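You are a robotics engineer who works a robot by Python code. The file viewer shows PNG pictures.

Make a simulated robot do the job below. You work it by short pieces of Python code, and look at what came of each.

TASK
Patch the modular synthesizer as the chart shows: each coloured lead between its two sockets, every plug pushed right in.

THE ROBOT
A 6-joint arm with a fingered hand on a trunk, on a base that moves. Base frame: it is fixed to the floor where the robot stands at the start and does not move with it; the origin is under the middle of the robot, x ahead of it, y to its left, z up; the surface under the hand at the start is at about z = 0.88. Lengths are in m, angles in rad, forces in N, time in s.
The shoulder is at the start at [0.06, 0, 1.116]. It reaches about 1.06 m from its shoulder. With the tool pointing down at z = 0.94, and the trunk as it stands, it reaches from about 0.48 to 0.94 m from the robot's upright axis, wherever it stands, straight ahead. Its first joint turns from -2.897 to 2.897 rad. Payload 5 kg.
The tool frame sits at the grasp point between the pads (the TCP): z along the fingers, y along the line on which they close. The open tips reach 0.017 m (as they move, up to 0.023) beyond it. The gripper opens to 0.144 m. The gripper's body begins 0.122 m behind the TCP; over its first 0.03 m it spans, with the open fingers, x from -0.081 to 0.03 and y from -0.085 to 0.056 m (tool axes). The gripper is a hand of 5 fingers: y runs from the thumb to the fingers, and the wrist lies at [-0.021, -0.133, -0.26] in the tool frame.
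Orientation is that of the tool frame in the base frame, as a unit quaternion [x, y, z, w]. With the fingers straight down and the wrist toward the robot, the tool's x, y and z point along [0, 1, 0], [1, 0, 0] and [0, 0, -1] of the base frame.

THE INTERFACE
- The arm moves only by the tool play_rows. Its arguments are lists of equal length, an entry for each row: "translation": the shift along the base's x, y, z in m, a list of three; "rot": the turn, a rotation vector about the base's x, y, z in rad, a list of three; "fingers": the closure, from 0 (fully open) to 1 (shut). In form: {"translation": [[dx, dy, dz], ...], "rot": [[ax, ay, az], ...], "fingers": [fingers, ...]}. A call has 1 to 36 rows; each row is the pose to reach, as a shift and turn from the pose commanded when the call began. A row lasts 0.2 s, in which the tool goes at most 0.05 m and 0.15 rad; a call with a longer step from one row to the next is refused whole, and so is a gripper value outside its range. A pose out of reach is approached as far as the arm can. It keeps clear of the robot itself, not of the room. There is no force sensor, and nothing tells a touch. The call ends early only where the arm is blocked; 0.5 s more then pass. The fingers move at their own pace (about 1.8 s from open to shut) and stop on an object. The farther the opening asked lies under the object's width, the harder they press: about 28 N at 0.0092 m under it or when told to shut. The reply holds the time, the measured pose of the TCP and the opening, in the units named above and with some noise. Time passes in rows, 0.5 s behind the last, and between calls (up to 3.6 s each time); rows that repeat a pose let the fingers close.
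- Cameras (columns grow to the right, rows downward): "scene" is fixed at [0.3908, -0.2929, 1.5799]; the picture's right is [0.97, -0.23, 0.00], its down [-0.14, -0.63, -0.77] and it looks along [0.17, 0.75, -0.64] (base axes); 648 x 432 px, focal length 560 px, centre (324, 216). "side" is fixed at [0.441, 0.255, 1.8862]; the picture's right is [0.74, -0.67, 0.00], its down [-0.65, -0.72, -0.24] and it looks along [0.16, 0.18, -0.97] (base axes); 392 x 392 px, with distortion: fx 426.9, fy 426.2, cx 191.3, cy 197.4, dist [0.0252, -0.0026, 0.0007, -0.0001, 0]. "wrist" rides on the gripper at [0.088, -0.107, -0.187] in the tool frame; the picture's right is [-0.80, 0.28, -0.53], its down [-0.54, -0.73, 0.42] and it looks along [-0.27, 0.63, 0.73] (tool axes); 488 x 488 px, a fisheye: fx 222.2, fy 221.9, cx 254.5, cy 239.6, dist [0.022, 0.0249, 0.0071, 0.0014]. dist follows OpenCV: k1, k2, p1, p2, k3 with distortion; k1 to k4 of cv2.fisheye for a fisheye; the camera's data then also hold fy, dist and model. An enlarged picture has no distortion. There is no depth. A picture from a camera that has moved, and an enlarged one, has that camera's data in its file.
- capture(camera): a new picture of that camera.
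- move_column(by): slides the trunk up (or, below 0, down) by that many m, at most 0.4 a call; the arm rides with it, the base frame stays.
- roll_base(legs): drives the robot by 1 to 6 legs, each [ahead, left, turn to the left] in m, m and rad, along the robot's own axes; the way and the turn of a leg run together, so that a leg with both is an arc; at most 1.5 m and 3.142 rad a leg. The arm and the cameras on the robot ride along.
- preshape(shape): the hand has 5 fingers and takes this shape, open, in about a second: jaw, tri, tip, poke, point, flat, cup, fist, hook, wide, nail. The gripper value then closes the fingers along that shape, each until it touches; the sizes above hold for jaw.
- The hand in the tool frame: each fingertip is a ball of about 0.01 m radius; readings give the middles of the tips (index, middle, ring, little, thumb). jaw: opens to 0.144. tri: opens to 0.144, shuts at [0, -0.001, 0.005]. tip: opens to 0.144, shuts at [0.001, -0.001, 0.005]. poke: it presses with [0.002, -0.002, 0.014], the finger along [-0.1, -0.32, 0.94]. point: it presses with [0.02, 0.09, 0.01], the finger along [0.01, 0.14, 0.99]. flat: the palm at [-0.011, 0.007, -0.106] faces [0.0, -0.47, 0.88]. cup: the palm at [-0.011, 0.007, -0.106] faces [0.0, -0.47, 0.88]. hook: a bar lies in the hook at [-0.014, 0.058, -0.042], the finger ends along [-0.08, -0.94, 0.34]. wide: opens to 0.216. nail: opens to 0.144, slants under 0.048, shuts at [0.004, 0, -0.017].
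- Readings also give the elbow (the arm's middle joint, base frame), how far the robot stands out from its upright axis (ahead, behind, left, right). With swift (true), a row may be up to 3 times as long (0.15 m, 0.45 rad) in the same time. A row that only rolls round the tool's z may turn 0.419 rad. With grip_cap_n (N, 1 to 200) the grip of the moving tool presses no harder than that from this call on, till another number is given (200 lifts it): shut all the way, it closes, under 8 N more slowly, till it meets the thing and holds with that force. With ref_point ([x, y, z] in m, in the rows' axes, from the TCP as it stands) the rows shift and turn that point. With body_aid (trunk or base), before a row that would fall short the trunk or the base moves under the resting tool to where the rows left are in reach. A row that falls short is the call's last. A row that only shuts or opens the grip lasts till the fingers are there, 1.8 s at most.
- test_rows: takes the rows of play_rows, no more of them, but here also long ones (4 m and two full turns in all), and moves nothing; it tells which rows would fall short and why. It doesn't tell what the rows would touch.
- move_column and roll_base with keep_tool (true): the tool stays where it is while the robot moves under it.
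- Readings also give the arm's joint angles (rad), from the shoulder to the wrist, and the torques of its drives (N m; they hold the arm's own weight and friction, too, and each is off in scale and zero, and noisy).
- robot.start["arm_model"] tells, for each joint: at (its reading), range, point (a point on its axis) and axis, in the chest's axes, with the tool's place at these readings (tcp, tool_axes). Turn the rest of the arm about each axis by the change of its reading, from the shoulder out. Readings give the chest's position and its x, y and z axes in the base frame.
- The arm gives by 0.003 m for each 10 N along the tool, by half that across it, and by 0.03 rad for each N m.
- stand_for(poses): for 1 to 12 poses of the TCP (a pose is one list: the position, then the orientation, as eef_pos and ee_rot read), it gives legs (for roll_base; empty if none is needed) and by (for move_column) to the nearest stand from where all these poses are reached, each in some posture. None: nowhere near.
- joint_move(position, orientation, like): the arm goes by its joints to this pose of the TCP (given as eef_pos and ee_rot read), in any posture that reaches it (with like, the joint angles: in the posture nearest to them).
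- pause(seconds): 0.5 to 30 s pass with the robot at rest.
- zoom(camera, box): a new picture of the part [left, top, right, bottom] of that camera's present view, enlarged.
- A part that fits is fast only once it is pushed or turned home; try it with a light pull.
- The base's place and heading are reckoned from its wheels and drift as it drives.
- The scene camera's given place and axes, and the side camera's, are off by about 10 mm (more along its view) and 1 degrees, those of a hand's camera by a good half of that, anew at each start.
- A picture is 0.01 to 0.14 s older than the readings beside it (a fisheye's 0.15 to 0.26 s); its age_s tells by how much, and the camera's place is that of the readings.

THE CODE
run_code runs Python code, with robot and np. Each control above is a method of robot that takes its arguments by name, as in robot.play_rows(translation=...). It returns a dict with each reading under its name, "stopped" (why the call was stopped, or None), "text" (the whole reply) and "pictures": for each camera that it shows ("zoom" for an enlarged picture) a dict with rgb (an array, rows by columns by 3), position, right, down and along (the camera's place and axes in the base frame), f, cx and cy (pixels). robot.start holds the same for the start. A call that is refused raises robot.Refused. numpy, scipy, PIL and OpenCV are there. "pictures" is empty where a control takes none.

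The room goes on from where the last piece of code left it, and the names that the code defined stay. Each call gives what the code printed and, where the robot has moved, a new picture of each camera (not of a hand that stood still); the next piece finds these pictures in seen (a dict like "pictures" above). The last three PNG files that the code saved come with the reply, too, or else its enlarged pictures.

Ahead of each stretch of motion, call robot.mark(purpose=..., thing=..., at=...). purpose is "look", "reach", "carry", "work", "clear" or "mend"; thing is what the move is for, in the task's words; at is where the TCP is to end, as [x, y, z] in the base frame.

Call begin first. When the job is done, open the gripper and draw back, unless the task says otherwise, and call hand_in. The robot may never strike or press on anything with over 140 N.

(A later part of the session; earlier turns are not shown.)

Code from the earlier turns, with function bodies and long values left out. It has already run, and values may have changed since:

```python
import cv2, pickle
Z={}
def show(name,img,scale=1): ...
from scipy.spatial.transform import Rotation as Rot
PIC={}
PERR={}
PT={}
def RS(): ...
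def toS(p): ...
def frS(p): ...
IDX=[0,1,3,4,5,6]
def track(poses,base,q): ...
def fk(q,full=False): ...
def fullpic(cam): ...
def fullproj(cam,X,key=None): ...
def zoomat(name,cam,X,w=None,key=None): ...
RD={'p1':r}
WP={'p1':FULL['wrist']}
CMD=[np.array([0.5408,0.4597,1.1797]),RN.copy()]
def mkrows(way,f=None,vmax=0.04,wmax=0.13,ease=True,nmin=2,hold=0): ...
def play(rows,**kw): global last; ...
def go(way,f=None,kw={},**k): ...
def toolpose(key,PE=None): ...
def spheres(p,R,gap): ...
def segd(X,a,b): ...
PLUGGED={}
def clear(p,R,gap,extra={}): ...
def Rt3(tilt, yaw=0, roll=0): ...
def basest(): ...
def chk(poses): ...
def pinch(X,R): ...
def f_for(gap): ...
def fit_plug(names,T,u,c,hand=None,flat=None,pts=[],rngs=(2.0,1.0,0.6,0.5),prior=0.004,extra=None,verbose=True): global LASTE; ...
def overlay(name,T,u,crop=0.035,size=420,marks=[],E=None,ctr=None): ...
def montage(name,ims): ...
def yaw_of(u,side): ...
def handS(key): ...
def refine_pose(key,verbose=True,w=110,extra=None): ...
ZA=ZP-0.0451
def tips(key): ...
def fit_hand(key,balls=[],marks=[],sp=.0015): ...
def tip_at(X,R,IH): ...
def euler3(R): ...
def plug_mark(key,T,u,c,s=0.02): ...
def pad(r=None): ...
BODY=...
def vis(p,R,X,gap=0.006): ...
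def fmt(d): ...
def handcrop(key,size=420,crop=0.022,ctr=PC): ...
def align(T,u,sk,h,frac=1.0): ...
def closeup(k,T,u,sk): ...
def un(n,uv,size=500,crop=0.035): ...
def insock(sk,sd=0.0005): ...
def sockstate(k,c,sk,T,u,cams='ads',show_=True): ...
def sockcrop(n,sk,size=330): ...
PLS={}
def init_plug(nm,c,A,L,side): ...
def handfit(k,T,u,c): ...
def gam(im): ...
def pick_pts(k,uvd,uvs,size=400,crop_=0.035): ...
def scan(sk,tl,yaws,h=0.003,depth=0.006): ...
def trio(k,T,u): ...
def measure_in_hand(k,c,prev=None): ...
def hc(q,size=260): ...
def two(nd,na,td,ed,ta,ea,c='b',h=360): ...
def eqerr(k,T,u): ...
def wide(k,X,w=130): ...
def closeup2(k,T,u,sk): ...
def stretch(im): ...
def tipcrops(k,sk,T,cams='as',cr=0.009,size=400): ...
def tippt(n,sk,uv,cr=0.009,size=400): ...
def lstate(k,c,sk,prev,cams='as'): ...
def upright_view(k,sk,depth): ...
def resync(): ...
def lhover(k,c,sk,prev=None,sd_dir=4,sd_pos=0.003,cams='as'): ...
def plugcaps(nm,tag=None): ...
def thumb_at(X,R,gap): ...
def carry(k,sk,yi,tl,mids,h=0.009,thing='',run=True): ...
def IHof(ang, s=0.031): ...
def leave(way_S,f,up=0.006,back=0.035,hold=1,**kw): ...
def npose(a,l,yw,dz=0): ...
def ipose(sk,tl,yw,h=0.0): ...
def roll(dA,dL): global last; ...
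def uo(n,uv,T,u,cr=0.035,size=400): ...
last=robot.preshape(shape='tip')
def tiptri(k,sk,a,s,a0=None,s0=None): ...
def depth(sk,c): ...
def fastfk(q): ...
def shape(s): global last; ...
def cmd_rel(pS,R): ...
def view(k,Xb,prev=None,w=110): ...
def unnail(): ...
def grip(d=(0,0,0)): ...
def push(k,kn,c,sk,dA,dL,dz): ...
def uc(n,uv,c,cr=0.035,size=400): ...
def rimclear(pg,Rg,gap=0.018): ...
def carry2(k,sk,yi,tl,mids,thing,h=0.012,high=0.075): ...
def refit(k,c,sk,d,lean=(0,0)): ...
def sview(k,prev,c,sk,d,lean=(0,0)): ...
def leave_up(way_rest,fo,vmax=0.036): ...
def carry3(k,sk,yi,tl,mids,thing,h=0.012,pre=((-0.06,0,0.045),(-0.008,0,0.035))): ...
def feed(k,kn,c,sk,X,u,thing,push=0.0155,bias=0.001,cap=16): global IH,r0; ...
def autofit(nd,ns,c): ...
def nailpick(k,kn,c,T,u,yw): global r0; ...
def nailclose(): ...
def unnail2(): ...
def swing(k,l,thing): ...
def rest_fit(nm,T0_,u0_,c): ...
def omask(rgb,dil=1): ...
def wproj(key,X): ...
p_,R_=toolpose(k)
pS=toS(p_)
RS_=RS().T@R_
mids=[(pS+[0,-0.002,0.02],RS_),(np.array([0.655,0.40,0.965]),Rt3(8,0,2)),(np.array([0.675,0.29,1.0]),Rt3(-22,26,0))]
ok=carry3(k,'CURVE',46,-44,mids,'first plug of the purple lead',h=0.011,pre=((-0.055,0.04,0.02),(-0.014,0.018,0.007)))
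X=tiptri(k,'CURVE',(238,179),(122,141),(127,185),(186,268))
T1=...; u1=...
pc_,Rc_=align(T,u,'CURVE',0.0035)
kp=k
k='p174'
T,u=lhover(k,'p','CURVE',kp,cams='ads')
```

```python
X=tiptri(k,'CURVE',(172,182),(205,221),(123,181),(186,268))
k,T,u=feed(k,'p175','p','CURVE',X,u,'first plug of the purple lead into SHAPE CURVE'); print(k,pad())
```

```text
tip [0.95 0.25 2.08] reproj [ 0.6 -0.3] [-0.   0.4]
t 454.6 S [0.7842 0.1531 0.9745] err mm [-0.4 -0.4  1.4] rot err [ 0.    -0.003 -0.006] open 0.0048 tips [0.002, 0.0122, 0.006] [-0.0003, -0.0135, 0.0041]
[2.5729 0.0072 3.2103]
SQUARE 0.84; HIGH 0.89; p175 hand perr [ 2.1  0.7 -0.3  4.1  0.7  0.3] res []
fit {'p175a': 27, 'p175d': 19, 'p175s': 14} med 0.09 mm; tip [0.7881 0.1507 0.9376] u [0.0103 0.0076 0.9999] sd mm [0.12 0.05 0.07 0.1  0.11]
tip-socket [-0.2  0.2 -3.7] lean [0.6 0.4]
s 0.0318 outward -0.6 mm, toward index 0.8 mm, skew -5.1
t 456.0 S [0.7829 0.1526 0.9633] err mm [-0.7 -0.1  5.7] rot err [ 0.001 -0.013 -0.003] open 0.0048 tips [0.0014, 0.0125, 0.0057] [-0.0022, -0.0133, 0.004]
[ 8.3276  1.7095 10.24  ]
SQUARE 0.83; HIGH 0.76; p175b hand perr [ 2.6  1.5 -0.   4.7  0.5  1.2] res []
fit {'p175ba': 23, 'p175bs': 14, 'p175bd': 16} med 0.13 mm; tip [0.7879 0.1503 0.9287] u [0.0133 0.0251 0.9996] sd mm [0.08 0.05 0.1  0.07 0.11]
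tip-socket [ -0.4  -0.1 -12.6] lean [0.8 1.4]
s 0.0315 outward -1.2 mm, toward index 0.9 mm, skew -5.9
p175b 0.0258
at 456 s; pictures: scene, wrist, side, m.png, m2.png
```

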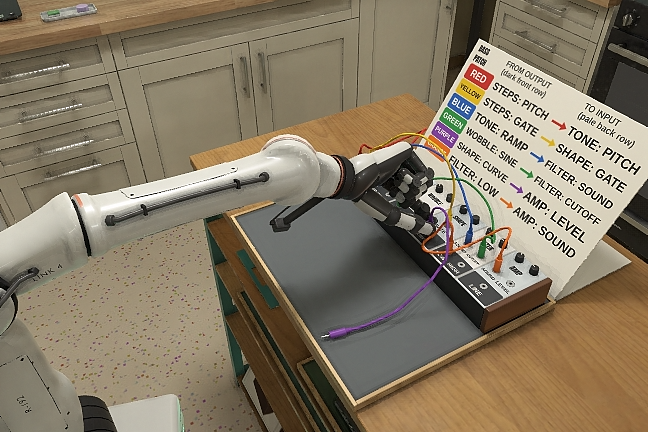

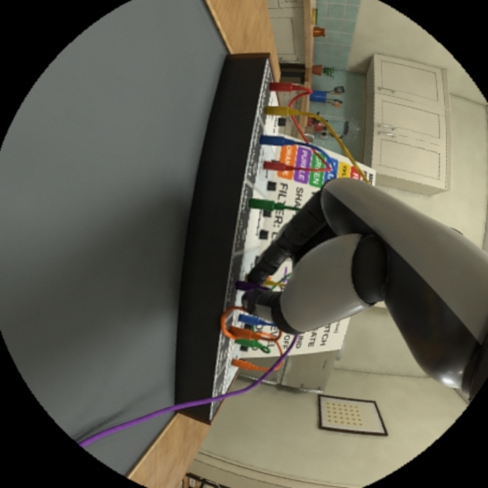

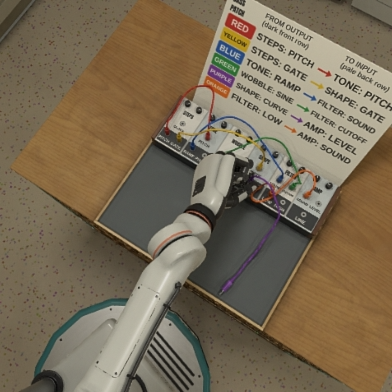

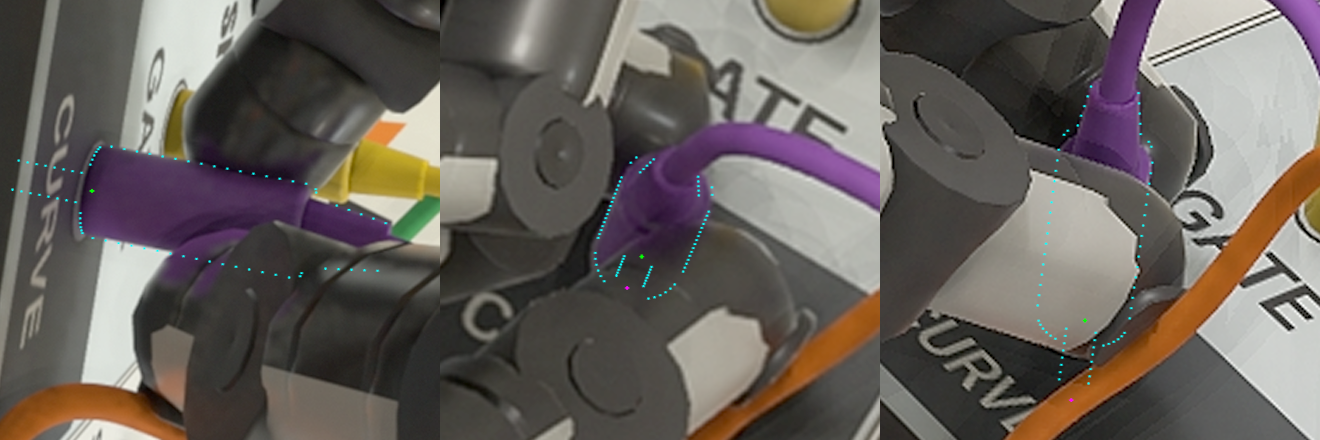

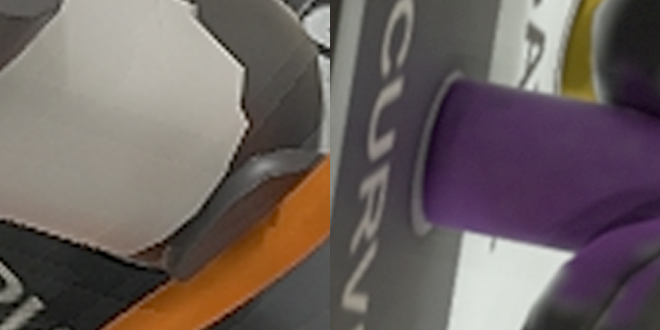

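```python
ims=[]
for sk in ('CURVE','SINE','SGATE'):
    zoomat('z_'+sk,'wrist',PT[sk]+[0,0,0.002],w=82,key=k); ims.append(stretch(overlay('z_'+sk,None,None,ctr=PT[sk]+[0,0,0.002],crop=0.009,size=420)))
montage('m',ims)
```

```text
at 456 s; pictures: m.png
```

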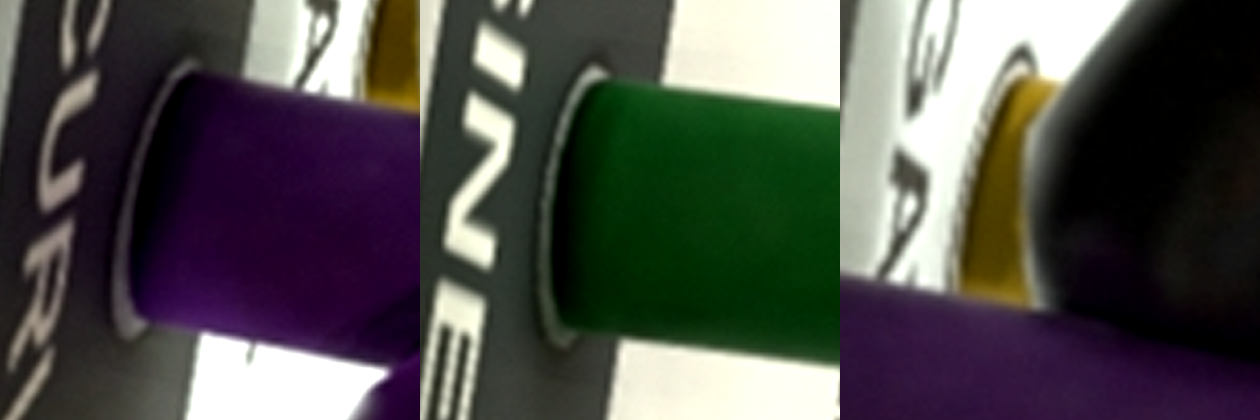

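```python
PLUGGED['CURVE']='p'
X0=frS([0.555,0.092,ZA]); zoomat('e_s','scene',X0); zoomat('e_d','side',X0,w=66)
T,u=autofit('e_d','e_s','p'); print(yaw_of(u,'L'),yaw_of(u,'R'),[toS(T+u*s_) for s_ in (0.013,0.027,0.049)])
montage('m',[gam(overlay(n,T,u,size=500,crop=0.045)) for n in ('e_s','e_d')]); PLS['p2']=(T,u)
zoomat('c_s','scene',frS([0.70,0.09,0.94]),w=260); show('m2',gam(Z['c_s']['rgb']))
```

```text
fit {'e_d': 58, 'e_s': 53} med 0.11 mm; tip [0.5387 0.0773 0.8964] u [ 0.9833 -0.1818  0.0009] sd mm [0.05 0.03 0.07 0.11 0.09]
79.52716407879235 -100.47283592120766 [array([0.5515, 0.075 , 0.8964]), array([0.5653, 0.0724, 0.8964]), array([0.5869, 0.0684, 0.8965])]
at 456 s; pictures: m.png, m2.png
```

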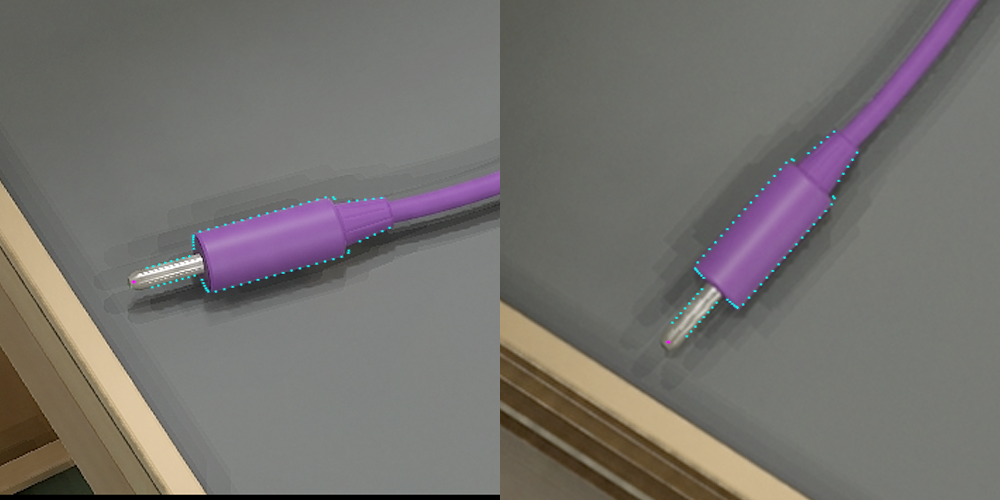

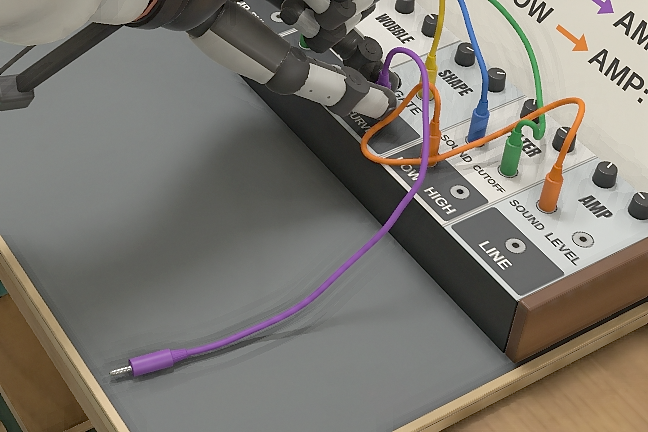

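```python
S_=toS(PT['LEVEL'])
for ang in (40,48):
  IHt=IHof(ang,0.032)
  for y_ in (-10,0,10,20,30,45,60,75,90,105,120,130,140,150,165):
    Ri=Rt3(ang-90,y_,0); ph=tip_at(S_+[0,0,0.003],Ri,IHt); pe=tip_at(S_-[0,0,0.014],Ri,IHt)
    cl=clear(pe,Ri,0.008); cl={a:b for a,b in cl.items() if b[0]<20}; c2=clear(pe,Ri,0.018)['ASOUND']
    print(ang,y_,fmt(vis(ph,Ri,S_+[0,0,0.004])),'|',fmt(cl),'open',c2[0],'maxA',round(max(spheres(pe,Ri,0.016)[0][:,0])+0.012,3))
```

```text
40 -10 s:9.0(t10) d:-8.0(t1) a:19.0(t10) | synth:7.0(t10) knob:7.4(i1) ASOUND:8.8(t1) open 12.1 maxA 0.891
40 0 s:7.0(t10) d:-7.0(t1) a:19.0(t10) | synth:7.0(t10) knob:10.0(i1) ASOUND:11.7(m20) open 11.7 maxA 0.885
40 10 s:5.0(t10) d:-6.0(t1) a:19.0(t10) | synth:7.0(t10) knob:13.1(i2) ASOUND:10.7(m20) open 10.7 maxA 0.88
40 20 s:4.0(t10) d:-4.0(t1) a:19.0(t10) | synth:7.0(t10) knob:14.1(i1) CUTOFF:11.8(i3) ASOUND:8.4(i2) open 10.5 maxA 0.873
40 30 s:3.0(t10) d:-1.0(t1) a:19.0(t10) | synth:7.0(t10) knob:16.3(i1) CUTOFF:4.4(i3) ASOUND:3.0(i2) open 6.2 maxA 0.865
40 45 s:2.0(t1) d:-2.0(r10) a:19.0(t10) | synth:7.0(t10) CUTOFF:0.2(i2) ASOUND:-4.8(i2) open -1.7 maxA 0.854
40 60 s:1.0(t1) d:-11.0(palm) a:19.0(t10) | synth:7.0(t10) CUTOFF:8.2(i2) ASOUND:-11.5(i2) open -9.7 maxA 0.848
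40 75 s:-3.0(t2) d:-21.0(body) a:19.0(t10) | synth:7.0(t10) CUTOFF:18.8(i2) ASOUND:-10.7(i1) open -13.3 maxA 0.844
40 90 s:-55.0(body) d:-23.0(body) a:19.0(t10) | synth:7.0(t10) ASOUND:-4.0(i1) open -6.5 maxA 0.839
40 105 s:-19.0(body) d:-10.0(l3) a:19.0(t10) | synth:7.0(t10) ASOUND:2.3(i1) open -0.0 maxA 0.844
40 120 s:-11.0(body) d:-9.0(r2) a:19.0(t10) | synth:7.0(t10) ASOUND:7.0(i1) open 4.7 maxA 0.849
40 130 s:-11.0(body) d:-9.0(r2) a:19.0(t10) | synth:7.0(t10) ASOUND:9.2(i10) open 7.6 maxA 0.852
40 140 s:-4.0(body) d:-6.0(i1) a:19.0(t10) | synth:7.0(t10) ASOUND:11.5(i10) open 10.7 maxA 0.854
40 150 s:-12.0(i3) d:-8.0(i10) a:19.0(t10) | synth:7.0(t10) knob:18.8(t10) ASOUND:14.0(i10) open 13.9 maxA 0.858
40 165 s:-11.0(i3) d:-7.0(i10) a:19.0(t10) | synth:7.0(t10) knob:16.3(t10) ASOUND:17.6(i10) open 18.6 maxA 0.899
48 -10 s:9.0(t10) d:-8.0(t1) a:17.0(t10) | synth:7.1(t10) knob:8.8(i1) ASOUND:10.6(t1) open 13.8 maxA 0.89
48 0 s:7.0(t10) d:-7.0(t1) a:17.0(t10) | synth:7.1(t10) knob:10.8(i1) ASOUND:14.9(t1) open 16.5 maxA 0.885
48 10 s:5.0(t10) d:-6.0(t1) a:17.0(t10) | synth:7.1(t10) knob:13.6(i1) ASOUND:14.6(i1) open 15.6 maxA 0.881
48 20 s:4.0(t10) d:-3.0(t1) a:17.0(t10) | synth:7.1(t10) knob:15.4(i1) CUTOFF:19.4(i3) ASOUND:9.9(i2) open 12.7 maxA 0.875
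48 30 s:3.0(t10) d:-9.0(body) a:17.0(t10) | synth:7.1(t10) knob:17.1(i1) CUTOFF:12.6(i3) ASOUND:4.3(i2) open 7.7 maxA 0.869
48 45 s:3.0(t10) d:-20.0(body) a:17.0(t10) | synth:7.1(t10) CUTOFF:6.7(i2) ASOUND:-4.1(i2) open -0.5 maxA 0.862
48 60 s:2.0(t1) d:-26.0(body) a:17.0(t10) | synth:7.1(t10) CUTOFF:10.2(i2) ASOUND:-11.4(i2) open -8.0 maxA 0.857
48 75 s:-8.0(body) d:-27.0(body) a:17.0(t10) | synth:7.1(t10) CUTOFF:18.5(i2) ASOUND:-10.6(i1) open -12.6 maxA 0.851
48 90 s:-28.0(body) d:-16.0(body) a:17.0(t10) | synth:7.1(t10) ASOUND:-4.6(i1) open -7.1 maxA 0.844
48 105 s:-2.0(t3) d:-11.0(body) a:17.0(t10) | synth:7.1(t10) ASOUND:1.7(i1) open -0.5 maxA 0.844
48 120 s:8.0(body) d:-10.0(r3) a:17.0(t10) | synth:7.1(t10) ASOUND:6.8(i1) open 4.7 maxA 0.849
48 130 s:7.0(body) d:-10.0(r3) a:17.0(t10) | synth:7.1(t10) ASOUND:9.2(i10) open 7.6 maxA 0.852
48 140 s:8.0(i3) d:-10.0(r3) a:17.0(t10) | synth:7.1(t10) ASOUND:11.5(i10) open 10.7 maxA 0.854
48 150 s:-1.0(i3) d:-8.0(i10) a:17.0(t10) | synth:7.1(t10) knob:18.7(t10) ASOUND:14.0(i10) open 13.9 maxA 0.859
48 165 s:-3.0(i3) d:-7.0(i10) a:17.0(t10) | synth:7.1(t10) knob:16.3(t10) ASOUND:17.6(i10) open 18.5 maxA 0.902
at 456 s; pictures: none, as the robot has not moved
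```

```python
print([ (j['range']) for j in robot.start['arm_model']['joints']] if 'joints' in robot.start['arm_model'] else robot.start['arm_model'])
q0_=np.array(last['joint angles']); b0_=basest(); print(b0_)
IHt=IHof(46,0.032); Ri=Rt3(-44,122,0)
seq=[(np.array([0.66,0.14,1.02]),Rt3(-30,55,0)),npose(0.5653,0.0724,80,0.04),npose(0.5653,0.0724,80,0),npose(0.5075,0.09,86,0.002),npose(0.5075,0.09,86,0.05),(pinch([0.509,0.09,0.885],Rt3(0,86,0)),Rt3(0,86,0)),(np.array([0.62,0.04,1.0]),Rt3(-25,105,0)),(tip_at(S_+[-0.03,-0.02,0.03],Ri,IHt),Ri),(tip_at(S_-[0,0,0.013],Ri,IHt),Ri)]
for dA in (0,):
  for bl in (0.175,0.0,-0.1,-0.2,-0.3):
    b=(b0_[0]+dA,b0_[1]+(bl-0.175),b0_[2],b0_[3]); out=track(seq,b,q0_)
    print('base',bl)
    for (q,e,s) in out: print('   ',np.round(q[IDX],2),round(e,4),round(s,3))
```

```text
{'at': [-0.68783, -0.18326, 0.0, 1.9251, -0.78994, 1.09397, 0.59498], 'range': [[-2.86234, 2.86234], [-1.46608, 2.05949], [0.0, 0.0], [0.03491, 2.56563], [-2.86234, 2.86234], [-2.86234, 2.86234], [-3.00197, 3.00197]], 'point': [[0.0596, -0.0009, -0.1714], [0.0596, -0.0011, 0.0003], [0.0446, -0.0134, 0.1046], [0.0394, -0.0179, 0.3552], [0.1445, 0.0684, 0.3715], [0.3569, 0.243, 0.3243], [0.399, 0.2431, 0.2684]], 'axis': [[0.0004, 0.001, -1.0], [-0.6349, 0.7726, 0.0005], [0.0, 0.0, 0.0], [-0.6349, 0.7726, 0.0005], [0.7614, 0.6258, -0.1692], [-0.0868, 0.7181, -0.6905], [0.6019, 0.0014, -0.7986]], 'slides': [False, False, False, False, False, False, False], 'tcp': [0.4902, 0.2648, 0.0642], 'tool_axes': [[-0.0003, 1.0, 0.0015], [1.0, 0.0003, 0.0001], [0.0001, 0.0015, -1.0]]}
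(np.float64(0.09972435865011611), np.float64(0.17336046923051118), np.float64(-0.27242979252960176), np.float64(0.7861))
base 0.175
    [-0.09 -0.26  1.64  0.09  1.28 -1.74] 0.0 0.05
    [ 0.22  0.04  1.51 -0.16  2.21 -2.6 ] 0.0 0.102
    [ 0.22  0.04  1.62 -0.1   2.09 -2.58] 0.0 0.103
    [ 0.23 -0.1   1.75 -0.18  2.18 -2.74] 0.0 0.111
    [ 0.23 -0.09  1.63 -0.27  2.35 -2.78] 0.0 0.097
    [ 0.23 -0.1   1.74 -0.19  2.2  -2.74] 0.0 0.099
    [ 0.3   0.16  1.22 -0.22  2.51 -3.  ] 0.0983 0.072
    [ 0.33  0.83  0.33 -0.1   2.69 -3.  ] 0.2252 0.003
    [ 0.27  1.05  0.03 -0.19  2.86 -3.  ] 0.2068 0.013
base 0.0
    [-0.6  -0.23  1.61 -0.26  1.12 -1.12] 0.0 0.05
    [-0.17 -0.1   1.67  0.05  1.86 -2.1 ] 0.0 0.101
    [-0.17 -0.11  1.77  0.11  1.75 -2.11] 0.0 0.12
    [-0.21 -0.24  1.89  0.07  1.82 -2.19] 0.0 0.125
    [-0.21 -0.23  1.76  0.01  1.95 -2.18] 0.0 0.121
    [-0.2  -0.24  1.88  0.07  1.83 -2.19] 0.0 0.121
    [-0.05 -0.05  1.46  0.08  2.05 -2.79] 0.0 0.103
    [ 0.08  0.55  0.76  0.12  2.35 -3.  ] 0.1005 0.055
    [ 0.03  0.59  0.8   0.2   2.21 -3.  ] 0.099 0.056
base -0.1
    [-0.84 -0.11  1.49 -0.48  1.13 -0.84] 0.0 0.051
    [-0.41 -0.1   1.66  0.12  1.66 -1.82] 0.0 0.105
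    [-0.41 -0.11  1.77  0.17  1.56 -1.83] 0.0 0.121
    [-0.48 -0.22  1.87  0.16  1.6  -1.88] 0.0 0.125
    [-0.48 -0.21  1.74  0.09  1.73 -1.86] 0.0 0.124
    [-0.47 -0.22  1.86  0.15  1.62 -1.87] 0.0 0.124
    [-0.29 -0.08  1.49  0.16  1.82 -2.5 ] 0.0 0.108
    [-0.08  0.43  0.94  0.26  2.08 -3.  ] 0.0382 0.071
    [-0.13  0.5   0.96  0.32  1.96 -3.  ] 0.0375 0.071
base -0.2
    [-1.02  0.07  1.3  -0.65  1.2  -0.66] 0.0 0.052
    [-0.64 -0.03  1.59  0.13  1.5  -1.55] 0.0 0.094
    [-0.64 -0.03  1.69  0.19  1.4  -1.57] 0.0 0.115
    [-0.72 -0.13  1.78  0.19  1.42 -1.6 ] 0.0 0.12
    [-0.72 -0.12  1.66  0.12  1.54 -1.58] 0.0 0.119
    [-0.72 -0.13  1.78  0.18  1.43 -1.6 ] 0.0 0.12
    [-0.53 -0.04  1.45  0.18  1.62 -2.23] 0.0 0.105
    [-0.26  0.4   1.    0.35  1.86 -2.93] 0.0 0.076
    [-0.29  0.47  0.99  0.39  1.77 -2.92] 0.0 0.075
base -0.3
    [-1.16  0.32  0.99 -0.78  1.34 -0.59] 0.0 0.052
    [-0.83  0.1   1.44  0.11  1.39 -1.33] 0.0 0.074
    [-0.83  0.09  1.55  0.17  1.29 -1.34] 0.0 0.104
    [-0.92  0.02  1.63  0.17  1.29 -1.37] 0.0 0.109
    [-0.92  0.03  1.5   0.1   1.42 -1.35] 0.0 0.108
    [-0.92  0.02  1.62  0.17  1.3  -1.37] 0.0 0.109
    [-0.74  0.06  1.34  0.16  1.47 -1.99] 0.0 0.097
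    [-0.43  0.42  0.96  0.38  1.69 -2.74] 0.0 0.072
    [-0.46  0.51  0.93  0.42  1.61 -2.74] 0.0 0.07
at 456 s; pictures: none, as the robot has not moved
```

```python
th=np.linspace(0,2*np.pi,80); ring=frS(np.c_[0.10+0.34*np.cos(th),-0.28+0.34*np.sin(th),0*th+0.0]); ring2=ring+[0,0,0.25]
ims=[]
for kk in ('p166','p168','p169'):
    im=gam(WP[kk]['rgb']).copy()
    for rg,col in ((ring,(255,0,0)),(ring2,(0,255,0))):
        for q in wproj(kk,rg): cv2.circle(im,(int(q[0]),int(q[1])),1,col,-1)
    ims.append(im)
montage('m',ims)
p=fullpic('side'); im=gam(p['rgb']).copy()
for rg,col in ((ring,(255,0,0)),(ring2,(0,255,0))):
    for q in fullproj('side',rg): cv2.circle(im,(int(q[0]),int(q[1])),1,col,-1)
show('m2',cv2.resize(im,None,fx=1.5,fy=1.5))
print([(kk,np.round(toS(RD[kk]['eef_pos']),2).tolist(),euler3(RS().T@toolpose(kk)[1]).tolist()) for kk in WP if kk in RD and toS(RD[kk]['eef_pos'])[1]<0.12][:60])
```

```text
[('p36', [0.71, 0.09, 0.92], [-56.7, 14.9, -3.6]), ('p37', [0.69, 0.12, 0.91], [-58.1, 8.1, -4.0]), ('p66', [0.63, 0.01, 0.92], [-66.2, 1.6, -5.3]), ('p67', [0.63, 0.01, 0.9], [-61.5, 0.9, -2.7]), ('p68', [0.63, 0.01, 0.9], [-61.4, 1.1, -2.9]), ('p69', [0.63, 0.01, 0.92], [-61.4, 1.0, -2.6]), ('p71', [0.65, 0.06, 0.92], [-56.3, -35.6, -2.6]), ('p72', [0.65, 0.06, 0.9], [-55.8, -36.0, -3.1]), ('p73', [0.65, 0.09, 0.91], [-52.1, -38.9, -2.6]), ('p74', [0.66, 0.1, 0.91], [-52.0, -39.1, -2.7]), ('p75', [0.66, 0.1, 0.91], [-49.9, -47.4, -2.9]), ('p76', [0.66, 0.1, 0.96], [-49.9, -35.7, -2.1]), ('p78', [0.83, 0.09, 0.99], [40.7, -14.0, 2.7]), ('p81', [0.82, 0.1, 0.98], [-56.0, 64.5, 0.3]), ('p82', [0.82, 0.1, 0.98], [-58.0, 64.0, -2.5]), ('p83', [0.83, 0.1, 0.97], [-58.1, 64.3, -2.5]), ('p84', [0.82, 0.1, 0.96], [-58.2, 64.3, -2.6]), ('p85', [0.82, 0.1, 0.96], [-57.9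, 64.1, -2.3]), ('p86', [0.82, 0.1, 0.96], [-57.7, 64.3, -2.0]), ('p111', [0.61, 0.05, 0.9], [0.1, 110.1, -0.2]), ('p112', [0.6, 0.05, 0.89], [0.1, 110.2, -0.2]), ('p113', [0.6, 0.05, 0.9], [-0.0, 110.1, -0.2]), ('p119', [0.83, 0.07, 0.99], [-40.8, 19.9, -0.4]), ('p120', [0.83, 0.07, 0.98], [-43.7, 20.0, -3.6]), ('p121', [0.83, 0.07, 0.97], [-44.1, 20.0, -3.7]), ('p122', [0.83, 0.07, 0.97], [-44.3, 20.2, -4.3]), ('p123', [0.83, 0.07, 0.96], [-44.2, 20.3, -4.0]), ('p124', [0.82, 0.07, 0.96], [-44.2, 20.4, -4.2]), ('p129', [0.79, 0.1, 0.99], [-51.5, 56.8, 0.1]), ('p130', [0.79, 0.1, 0.98], [-51.3, 56.8, -2.3]), ('p131', [0.78, 0.1, 0.97], [-51.3, 56.7, -2.4]), ('p131b', [0.78, 0.1, 0.97], [-51.9, 56.8, -2.8]), ('p132', [0.78, 0.1, 0.96], [-51.8, 56.8, -2.7]), ('p133', [0.65, 0.07, 0.99], [-0.0, -9.9, -0.3]), ('p134', [0.69, 0.05, 0.9], [-0.0, -14.6, 0.3]), ('p135', [0.68, 0.05, 0.89], [0.3, -14.7, -1.8]), ('p136', [0.68, 0.05, 0.89], [0.1, -14.7, -0.7]), ('p137', [0.5, 0.1, 0.89], [0.2, -87.5, -0.2]), ('p138', [0.51, 0.1, 0.92], [15.7, 85.7, 0.2]), ('p139', [0.51, 0.1, 0.9], [23.0, 91.1, 9.3]), ('p140', [0.51, 0.1, 0.9], [22.9, 90.9, 9.3]), ('p141', [0.83, 0.03, 0.99], [-45.8, 18.2, -3.6]), ('p142', [0.82, 0.03, 0.98], [-46.9, 18.6, -8.4]), ('p143', [0.82, 0.03, 0.97], [-47.0, 18.7, -8.2]), ('p143b', [0.82, 0.03, 0.96], [-47.0, 18.8, -8.9]), ('p144', [0.82, 0.03, 0.97], [-45.2, 18.0, -2.5]), ('p145', [0.82, 0.03, 0.97], [-45.3, 18.1, -2.9]), ('p146', [0.82, 0.03, 0.96], [-45.1, 18.3, -2.8]), ('p147', [0.82, 0.04, 0.96], [-45.1, 18.2, -2.8]), ('p156', [0.61, 0.11, 0.9], [0.3, -45.0, -0.2]), ('p157', [0.61, 0.11, 0.89], [-0.1, -45.0, -0.3])]
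at 456 s; pictures: m.png, m2.png
```

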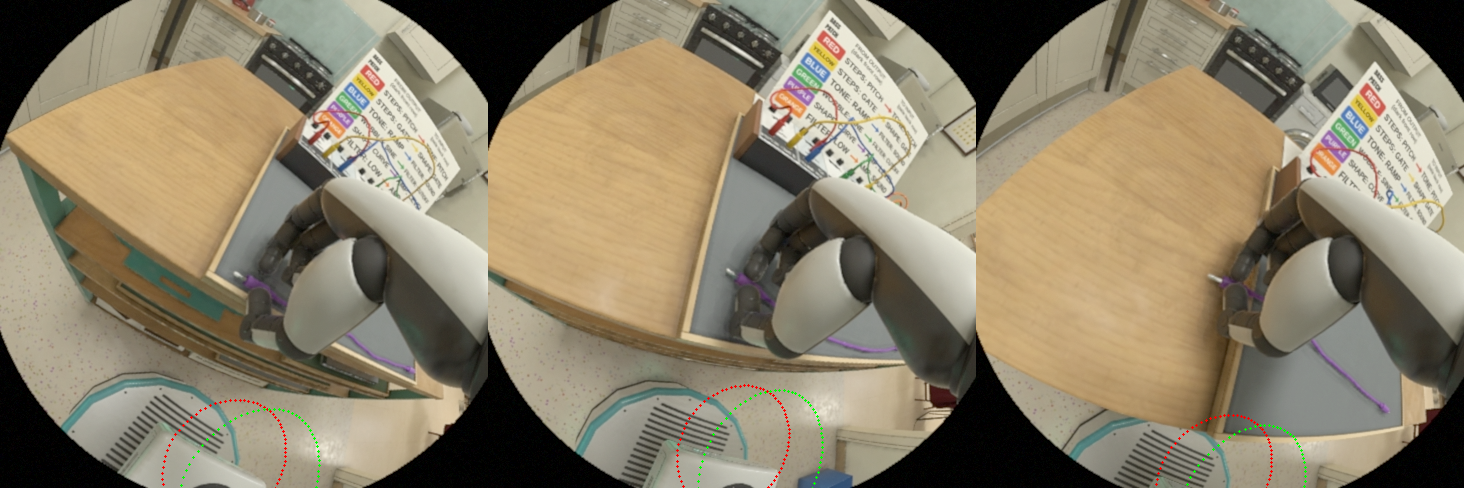

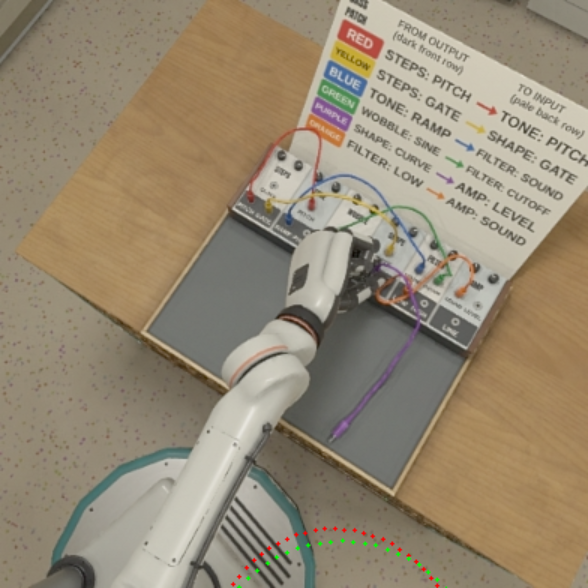

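```python
print(BODY); print(toS(PIC['p57s']['pos']),toS(PIC['p57d']['pos']))
```

```text
[((-0.02, 0.0, -0.125), 0.045), ((-0.025, -0.03, -0.16), 0.05), ((-0.021, -0.075, -0.2), 0.045), ((-0.021, -0.133, -0.26), 0.06), ((-0.05, 0.015, -0.11), 0.03)]
[ 0.2976 -0.3873  1.5799] [0.4933 0.1269 1.8862]
at 456 s; pictures: none, as the robot has not moved
```

```python
def armvis(q,b,X,cam):
    p,R,pts,axs=fk(q,True); Rb=Rot.from_euler('z',b[2]).as_matrix(); P=pts@Rb.T+[b[0],b[1],b[3]]
    sh,el,w1,w2=P[1],P[2],P[4],P[5]
    out=[]
    for a_,b_,r_ in ((sh,el,0.07),(el,w1,0.05),(w1,w2,0.062)):
        C=a_+np.linspace(0,1,30)[:,None]*(b_-a_); out.append(round((segd(C,np.array(X),cam).min()-r_)*1000))
    return out,P
cs,cd=toS(PIC['p57s']['pos']),toS(PIC['p57d']['pos'])
print(np.round(armvis(q0_,b0_,toS(PT['CURVE']),cs)[1],3))
for bl in (-0.2,-0.3,-0.4):
  b=(b0_[0],b0_[1]+(bl-0.175),b0_[2],b0_[3])
  for ang in (38,46,54):
    IHt=IHof(ang,0.032)
    for y_ in (112,120,130,140):
        Ri=Rt3(ang-90,y_,0); ph=tip_at(S_+[0,0,0.003],Ri,IHt); q,e,s=track([seq[1],seq[6],(ph,Ri)],b,q0_)[-1]
        print(bl,ang,y_,np.round(q[IDX],2),round(e,3),armvis(q,b,S_,cs)[0],armvis(q,b,S_,cd)[0],fmt(vis(ph,Ri,S_+[0,0,0.004])))
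  print('pick',[armvis(track([seq[1],x],b,q0_)[-1][0],b,x[0],cs)[0] for x in (seq[2],seq[5])],[armvis(track([seq[1],x],b,q0_)[-1][0],b,x[0],cd)[0] for x in (seq[2],seq[5])])
```

```text
[[0.157 0.156 0.615]
 [0.157 0.156 0.786]
 [0.136 0.154 1.142]
 [0.27  0.165 1.166]
 [0.547 0.189 1.136]
 [0.609 0.188 1.103]]
-0.2 38 112 [-0.3   0.26  1.31  0.61  1.39 -2.86] 0.0 [234, 13, -9] [448, 183, 109] s:-22.0(body) d:-8.0(r2) a:20.0(t10)
-0.2 38 120 [-0.27  0.36  1.18  0.56  1.6  -3.  ] 0.001 [219, 29, 15] [428, 193, 118] s:-16.0(body) d:-11.0(r2) a:20.0(t10)
-0.2 38 130 [-0.25  0.49  0.98  0.45  1.87 -3.  ] 0.052 [204, 44, 43] [401, 205, 128] s:-15.0(body) d:-7.0(r2) a:20.0(t10)
-0.2 38 140 [-0.24  0.68  0.69  0.31  2.19 -3.  ] 0.102 [197, 59, 69] [370, 209, 137] s:-7.0(body) d:-6.0(i1) a:20.0(t10)
-0.2 46 112 [-0.32  0.36  1.11  0.44  1.55 -2.71] 0.0 [219, 0, 8] [423, 170, 99] s:1.0(body) d:-8.0(m2) a:18.0(t10)
-0.2 46 120 [-0.3   0.46  0.97  0.39  1.75 -2.87] 0.0 [207, 14, 29] [403, 181, 108] s:3.0(body) d:-9.0(r3) a:18.0(t10)
-0.2 46 130 [-0.28  0.62  0.73  0.28  2.04 -3.  ] 0.015 [197, 32, 54] [375, 190, 118] s:3.0(body) d:-10.0(r3) a:18.0(t10)
-0.2 46 140 [-0.27  0.87  0.3   0.09  2.43 -3.  ] 0.081 [203, 51, 71] [342, 190, 125] s:5.0(i3) d:-10.0(r2) a:18.0(t10)
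-0.2 54 112 [-0.34  0.49  0.87  0.27  1.75 -2.61] 0.0 [204, -8, 32] [392, 160, 91] s:14.0(t10) d:-8.0(m2) a:16.0(t10)
-0.2 54 120 [-0.32  0.61  0.68  0.2   1.97 -2.76] 0.0 [196, 6, 48] [371, 169, 100] s:15.0(t10) d:-9.0(m2) a:16.0(t10)
-0.2 54 130 [-0.31  0.85  0.28  0.05  2.34 -2.97] 0.028 [199, 27, 64] [339, 173, 108] s:16.0(i10) d:-9.0(r3) a:16.0(t10)
-0.2 54 140 [-0.3   0.79  0.44  0.01  2.43 -3.  ] 0.079 [196, 30, 55] [347, 173, 106] s:14.0(i10) d:-9.0(r3) a:16.0(t10)
pick [[200, -44, 19], [208, -48, 18]] [[402, 100, 44], [401, 95, 40]]
-0.3 38 112 [-0.49  0.3   1.26  0.62  1.22 -2.67] 0.0 [236, 23, -9] [481, 183, 109] s:-22.0(body) d:-8.0(r2) a:20.0(t10)
-0.3 38 120 [-0.45  0.39  1.14  0.59  1.42 -2.83] 0.0 [226, 42, 15] [462, 193, 118] s:-16.0(body) d:-11.0(r2) a:20.0(t10)
-0.3 38 130 [-0.41  0.52  0.95  0.51  1.69 -3.  ] 0.0 [217, 63, 44] [436, 205, 129] s:-15.0(body) d:-7.0(r2) a:20.0(t10)
-0.3 38 140 [-0.39  0.71  0.64  0.4   2.   -3.  ] 0.043 [217, 81, 70] [404, 215, 137] s:-7.0(body) d:-6.0(i1) a:20.0(t10)
-0.3 46 112 [-0.49  0.41  1.05  0.43  1.4  -2.52] 0.0 [223, 14, 8] [453, 170, 99] s:1.0(body) d:-8.0(m2) a:18.0(t10)
-0.3 46 120 [-0.46  0.5   0.91  0.41  1.6  -2.68] 0.0 [216, 32, 29] [435, 181, 108] s:3.0(body) d:-9.0(r3) a:18.0(t10)
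-0.3 46 130 [-0.44  0.67  0.65  0.32  1.88 -2.86] 0.0 [213, 52, 54] [406, 193, 118] s:3.0(body) d:-10.0(r3) a:18.0(t10)
-0.3 46 140 [-0.42  0.97  0.14  0.17  2.29 -3.  ] 0.024 [234, 75, 68] [369, 199, 126] s:5.0(i3) d:-10.0(r2) a:18.0(t10)
-0.3 54 112 [-0.5   0.56  0.76  0.26  1.64 -2.41] 0.0 [212, 10, 32] [419, 160, 91] s:14.0(t10) d:-8.0(m2) a:16.0(t10)
-0.3 54 120 [-0.48  0.69  0.54  0.21  1.86 -2.57] 0.0 [211, 27, 48] [396, 171, 100] s:15.0(t10) d:-9.0(m2) a:16.0(t10)
-0.3 54 130 [-0.46  0.99  0.03  0.07  2.27 -2.75] 0.015 [233, 50, 54] [361, 179, 108] s:16.0(i10) d:-9.0(r3) a:16.0(t10)
-0.3 54 140 [-0.45  0.85  0.33  0.08  2.3  -2.99] 0.041 [220, 54, 53] [377, 183, 111] s:14.0(i10) d:-9.0(r3) a:16.0(t10)
pick [[191, -28, 19], [197, -31, 18]] [[425, 100, 44], [431, 95, 40]]
-0.4 38 112 [-0.65  0.4   1.12  0.56  1.08 -2.47] 0.0 [251, 29, -9] [508, 183, 109] s:-22.0(body) d:-8.0(r2) a:20.0(t10)
-0.4 38 120 [-0.61  0.48  1.01  0.57  1.28 -2.64] 0.0 [246, 53, 15] [491, 193, 118] s:-16.0(body) d:-11.0(r2) a:20.0(t10)
-0.4 38 130 [-0.57  0.62  0.8   0.52  1.56 -2.81] 0.0 [244, 79, 44] [466, 205, 129] s:-15.0(body) d:-7.0(r2) a:20.0(t10)
-0.4 38 140 [-0.54  0.9   0.32  0.4   1.92 -2.91] 0.0 [261, 103, 70] [424, 216, 138] s:-7.0(body) d:-6.0(i1) a:20.0(t10)
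-0.4 46 112 [-0.65  0.53  0.87  0.37  1.31 -2.32] 0.0 [242, 26, 8] [477, 170, 99] s:1.0(body) d:-8.0(m2) a:18.0(t10)
-0.4 46 120 [-0.62  0.63  0.71  0.37  1.51 -2.49] 0.0 [241, 47, 29] [458, 181, 108] s:3.0(body) d:-9.0(r3) a:18.0(t10)
-0.4 46 130 [-0.59  0.98  0.09  0.24  1.94 -2.61] 0.001 [265, 74, 52] [409, 193, 119] s:3.0(body) d:-10.0(r3) a:18.0(t10)
-0.4 46 140 [-0.56  0.87  0.33  0.27  2.02 -2.86] 0.032 [256, 88, 57] [424, 204, 129] s:5.0(i3) d:-10.0(r2) a:18.0(t10)
-0.4 54 112 [-0.65  0.77  0.42  0.17  1.65 -2.22] 0.0 [242, 28, 32] [429, 160, 91] s:14.0(t10) d:-8.0(m2) a:16.0(t10)
-0.4 54 120 [-0.63  0.78  0.42  0.19  1.76 -2.39] 0.012 [244, 44, 35] [429, 173, 102] s:15.0(t10) d:-9.0(m2) a:16.0(t10)
-0.4 54 130 [-0.6   0.96  0.12  0.13  2.05 -2.57] 0.038 [261, 64, 42] [409, 184, 112] s:16.0(i10) d:-9.0(r3) a:16.0(t10)
-0.4 54 140 [-0.59  0.85  0.37  0.16  2.1  -2.81] 0.061 [252, 73, 42] [425, 190, 118] s:14.0(i10) d:-9.0(r3) a:16.0(t10)
pick [[198, -12, 19], [201, -15, 18]] [[441, 100, 44], [445, 95, 40]]
at 456 s; pictures: none, as the robot has not moved
```

```python
IHt=IHof(46,0.032)
for bl in (0.175,0.05):
  b=(b0_[0],b0_[1]+(bl-0.175),b0_[2],b0_[3]); print('base',bl)
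  for y_ in (8,15):
    Ri=Rt3(-44,y_,0)
    seq=[(np.array([0.66,0.14,1.02]),Rt3(-30,55,0)),npose(0.5653,0.0724,79.5,0.04),npose(0.5653,0.0724,79.5,0),npose(0.5075,0.10,80,0.002),npose(0.5075,0.10,80,0.05),(pinch([0.509,0.10,0.895],Rt3(25,82,0)),Rt3(25,82,0)),(pinch([0.509,0.10,0.885],Rt3(-8,82,0)),Rt3(-8,82,0)),(np.array([0.62,0.06,1.0]),Rt3(-15,50,0)),(np.array([0.74,0.01,1.06]),Rt3(-32,22,0)),(tip_at(S_+[-0.003,-0.003,0.06],Ri,IHt),Ri),(tip_at(S_-[0,0,0.013],Ri,IHt),Ri)]
    out=track(seq,b,q0_)
    for (q,e,s),w_ in list(zip(out,seq))[(0 if y_==8 else 8):]: print('   ',np.round(q[IDX],2),round(e,4),round(s,3),armvis(q,b,w_[0],cs)[0],armvis(q,b,w_[0],cd)[0])
```

```text
base 0.175
    [-0.09 -0.26  1.64  0.09  1.28 -1.74] 0.0 0.05 [414, 94, 55] [455, 77, 24]
    [ 0.22  0.04  1.51 -0.16  2.21 -2.59] 0.0 0.102 [275, 16, 23] [280, 74, 45]
    [ 0.22  0.03  1.62 -0.09  2.08 -2.57] 0.0 0.103 [279, 12, 19] [280, 74, 44]
    [ 0.22 -0.14  1.8  -0.1   2.09 -2.59] 0.0 0.112 [283, 13, 10] [291, 74, 37]
    [ 0.22 -0.13  1.67 -0.18  2.24 -2.61] 0.0 0.106 [283, 19, 16] [292, 74, 37]
    [ 0.14  0.16  1.51 -0.55  2.66 -2.72] 0.0 0.067 [191, 17, 79] [193, 47, 83]
    [ 0.25 -0.23  1.87 -0.03  2.01 -2.67] 0.0 0.077 [295, 6, -5] [296, 83, 34]
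    [ 0.18 -0.15  1.54  0.08  1.64 -1.91] 0.0 0.112 [379, 50, 23] [390, 75, 22]
    [-0.07  0.    1.28 -0.36  1.21 -1.11] 0.0 0.091 [418, 148, 93] [439, 48, 2]
    [-0.24  0.23  1.15 -0.88  1.14 -0.62] 0.0 0.08 [408, 195, 128] [425, 80, 32]
    [-0.25  0.19  1.37 -0.91  0.96 -0.42] 0.0001 0.081 [407, 190, 124] [418, 86, 36]
    [-0.07  0.    1.28 -0.36  1.21 -1.11] 0.0 0.091 [418, 148, 93] [439, 48, 2]
    [-0.2   0.18  1.21 -0.71  1.03 -0.76] 0.0 0.084 [417, 182, 118] [438, 73, 26]
    [-0.21  0.15  1.43 -0.75  0.84 -0.57] 0.0001 0.084 [415, 177, 114] [431, 80, 31]
base 0.05
    [-0.46 -0.26  1.64 -0.15  1.14 -1.3 ] 0.0 0.05 [361, 94, 55] [466, 77, 24]
    [-0.05 -0.08  1.65  0.01  1.95 -2.24] 0.0 0.101 [259, 0, 23] [319, 92, 45]
    [-0.05 -0.09  1.75  0.06  1.84 -2.24] 0.0 0.118 [259, -3, 19] [319, 92, 44]
    [-0.09 -0.26  1.91  0.07  1.83 -2.2 ] 0.0 0.124 [273, -1, 10] [301, 89, 37]
    [-0.09 -0.25  1.78  0.    1.96 -2.2 ] 0.0 0.12 [275, 4, 16] [307, 89, 37]
    [-0.1   0.06  1.63 -0.2   2.33 -2.27] 0.0 0.105 [169, -13, 79] [234, 84, 83]
    [-0.09 -0.36  1.98  0.12  1.75 -2.26] 0.0 0.109 [291, -1, -5] [303, 90, 34]
    [-0.15 -0.25  1.63  0.01  1.45 -1.54] 0.0 0.115 [355, 50, 23] [419, 75, 22]
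    [-0.37 -0.02  1.31 -0.62  1.26 -0.79] 0.0 0.092 [363, 148, 93] [434, 48, 2]
    [-0.48  0.27  1.1  -1.09  1.33 -0.48] 0.0 0.078 [347, 194, 128] [405, 80, 32]
    [-0.49  0.23  1.33 -1.11  1.16 -0.26] 0.0001 0.079 [340, 190, 124] [399, 86, 36]
    [-0.37 -0.02  1.31 -0.62  1.26 -0.79] 0.0 0.092 [363, 148, 93] [434, 48, 2]
    [-0.45  0.2   1.19 -0.96  1.19 -0.55] 0.0 0.083 [356, 182, 118] [421, 73, 26]
    [-0.45  0.17  1.41 -0.99  1.02 -0.34] 0.0001 0.084 [349, 177, 114] [415, 80, 31]
at 456 s; pictures: none, as the robot has not moved
```

```python
T,u=PLS['p2']; X=toS(T+u*0.027); yw=79.5
way=[(np.array([0.71,0.175,1.01]),Rt3(-42,50,0)),(np.array([0.625,0.135,0.995]),Rt3(-18,66,0))]
chk(way)
for p_,R_ in way: print(fmt({a:b for a,b in clear(p_,R_,0.018).items() if b[0]<30}))
rows=leave(way,f_for(0.018),up=0.006,hold=0); r=robot.test_rows(**rows); print(r['text'].split('\n')[0])
if r['text'].startswith('every row'):
    robot.mark(purpose='clear',thing='first plug of the purple lead',at=[float(x) for x in frS(way[-1][0])]); play(rows,grip_cap_n=5)
    ims=[depth('CURVE','p')]
    zoomat('e_s','scene',T+u*0.026); zoomat('e_d','side',T+u*0.026,w=66)
    montage('m',[gam(overlay(n,T,u,size=300)) for n in ('e_s','e_d')]+[gam(x) for x in ims])
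```

```text
[0.71  0.175 1.01 ] [-0.33 -0.27  1.74 -0.12  0.86 -1.34] err 0.0 sv 0.047
[0.625 0.135 0.995] [ 0.05 -0.17  1.57  0.12  1.67 -2.08] err 0.0 sv 0.081


every row is in reach
t 458.6 S [0.6235 0.1328 0.9957] err mm [-1.5 -2.2  0.7] rot err [ 0.003 -0.001 -0.001] open 0.0171 tips [0.0008, 0.0184, 0.0064] [-0.0002, -0.02, 0.0053]
CURVE [  0.25   0.18 -13.35] [-1.4 -0.2]
at 459 s; pictures: scene, wrist, side, m.png
```

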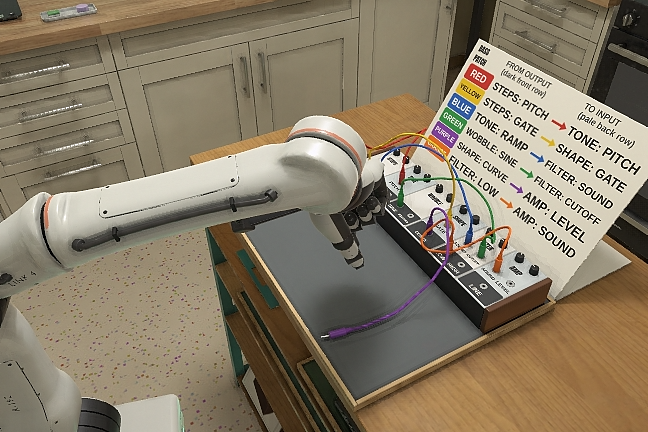

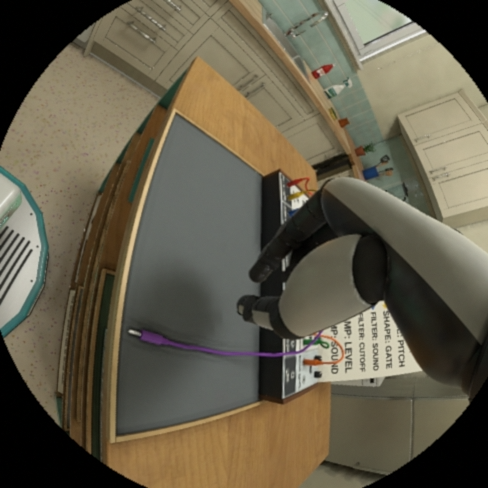

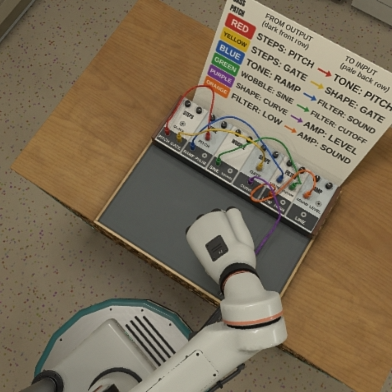

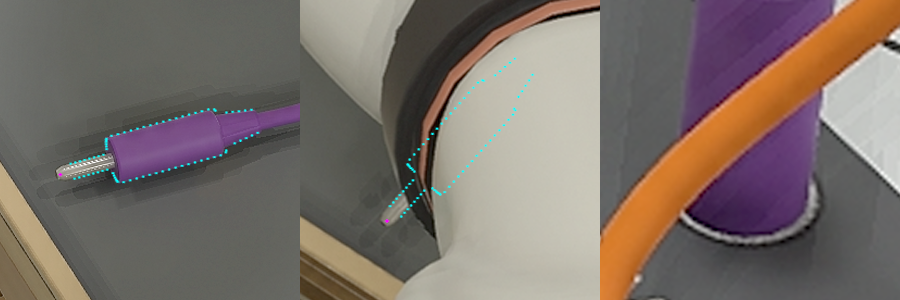

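```python
ph,Rh=npose(X[0],X[1],yw,0.02)
way=[((toS(CMD[0])+ph)/2+[-0.006,-0.006,0.012],Rt3(-6,75,0)),(ph+[0,0,0.012],Rh),(ph,Rh)]
robot.mark(purpose='reach',thing='second plug of the purple lead',at=[float(x) for x in frS(ph-[0,0,0.02])])
shape('nail')
rows=mkrows([cmd_rel(*w_) for w_ in way],f=f_for(0.0185),vmax=0.022,hold=1); print(len(rows['rot'])); r=robot.test_rows(**rows); print(r['text'].split('\n')[0])
if r['text'].startswith('every row'):
    play(rows); k='p176'; PERR[k]=np.zeros(6); view(k,T+u*0.026); refine_pose(k); mk_=plug_mark(k,T,u,'p'); fit_hand(k,[(k+'s',4,-40,30)],[mk_]); print([toS(x) for x in tips(k)],pad()); trio(k,T,u)
```

```text
9
every row is in reach
t 461.8 S [0.5685 0.0727 0.9031] err mm [-1.4 -2.5 -0.6] rot err [-0.001  0.    -0.005] open 0.0245 tips [0.0034, 0.0198, -0.0164] [0.0028, -0.025, -0.0183]
p176 1 sockets; perr [ 0.4 -0.1  0.7  0.6 -2.5 -0.6] rms px 0.01
p176 hand perr [ 2.6  0.5  0.3  0.5 -0.9 -0.2] res [ 5.4 -0.7  1.5  0.7]
[array([0.5717, 0.0924, 0.9184]), array([0.5641, 0.0483, 0.9205])] 0.0448
at 462 s; pictures: scene, wrist, side, m.png
```

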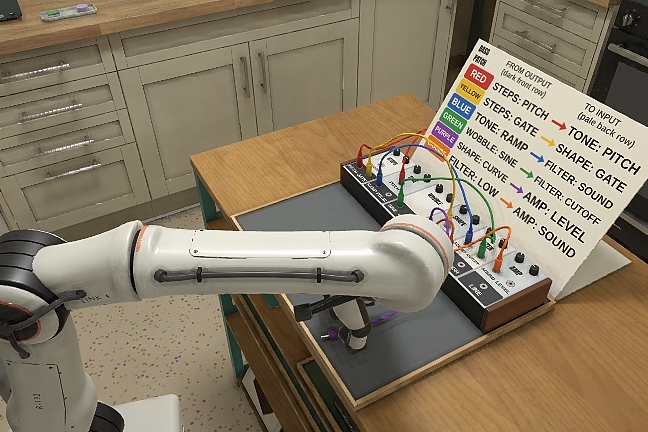

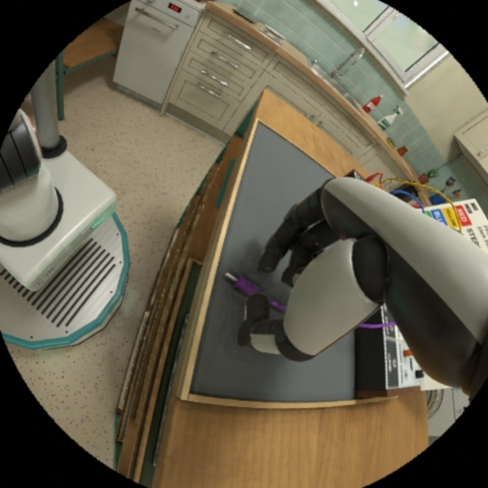

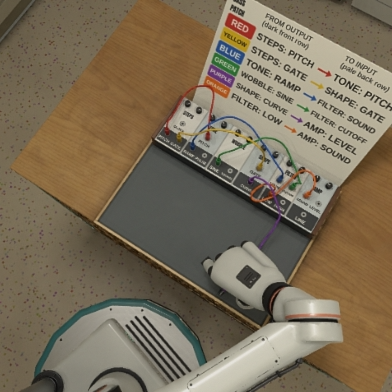

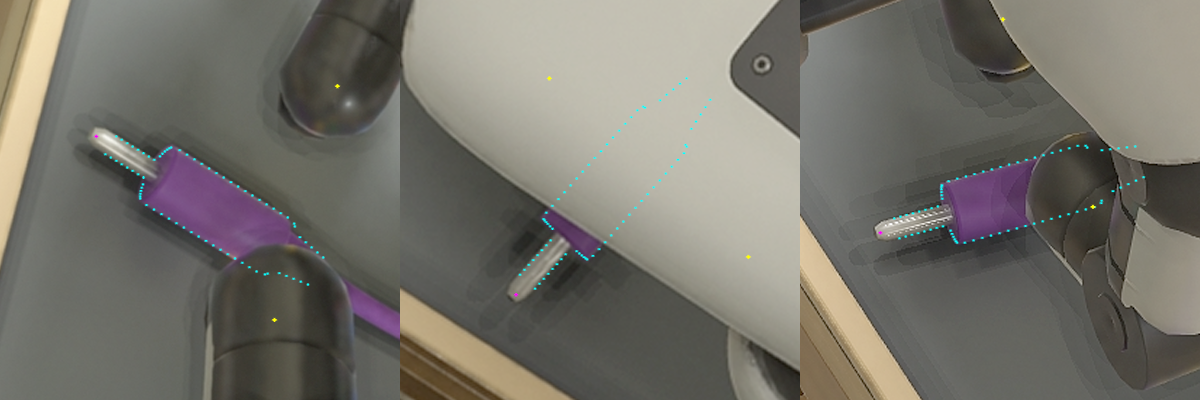

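```python
fit_hand(k,[],[mk_]); hs=nailpick(k,'p177','p',T,u,yw); k='p177'; eqerr(k,T,u); print(pad())
```

```text
p176 hand perr [ 3.1  0.7  0.1  0.5 -0.8 -0.3] res [0.4 0.1]
t 463.4 S [0.5652 0.0743 0.8858] err mm [-1.4 -1.8  1.2] rot err [-0.004  0.004 -0.006] open 0.0192 tips [0.0047, 0.0196, -0.0167] [0.0032, -0.0196, -0.018]
[-1.0821  0.9507  3.7536]
no sockets
p177 hand perr [ 3.  -0.1  0.8  0.3 -1.7 -1. ] res [0.3 0.1]
heights [10.7 12.1]
s 0.0262 outward 5.7 mm, toward index -1.9 mm, skew -2.1
0.0392
at 463 s; pictures: scene, wrist, side, m.png
```

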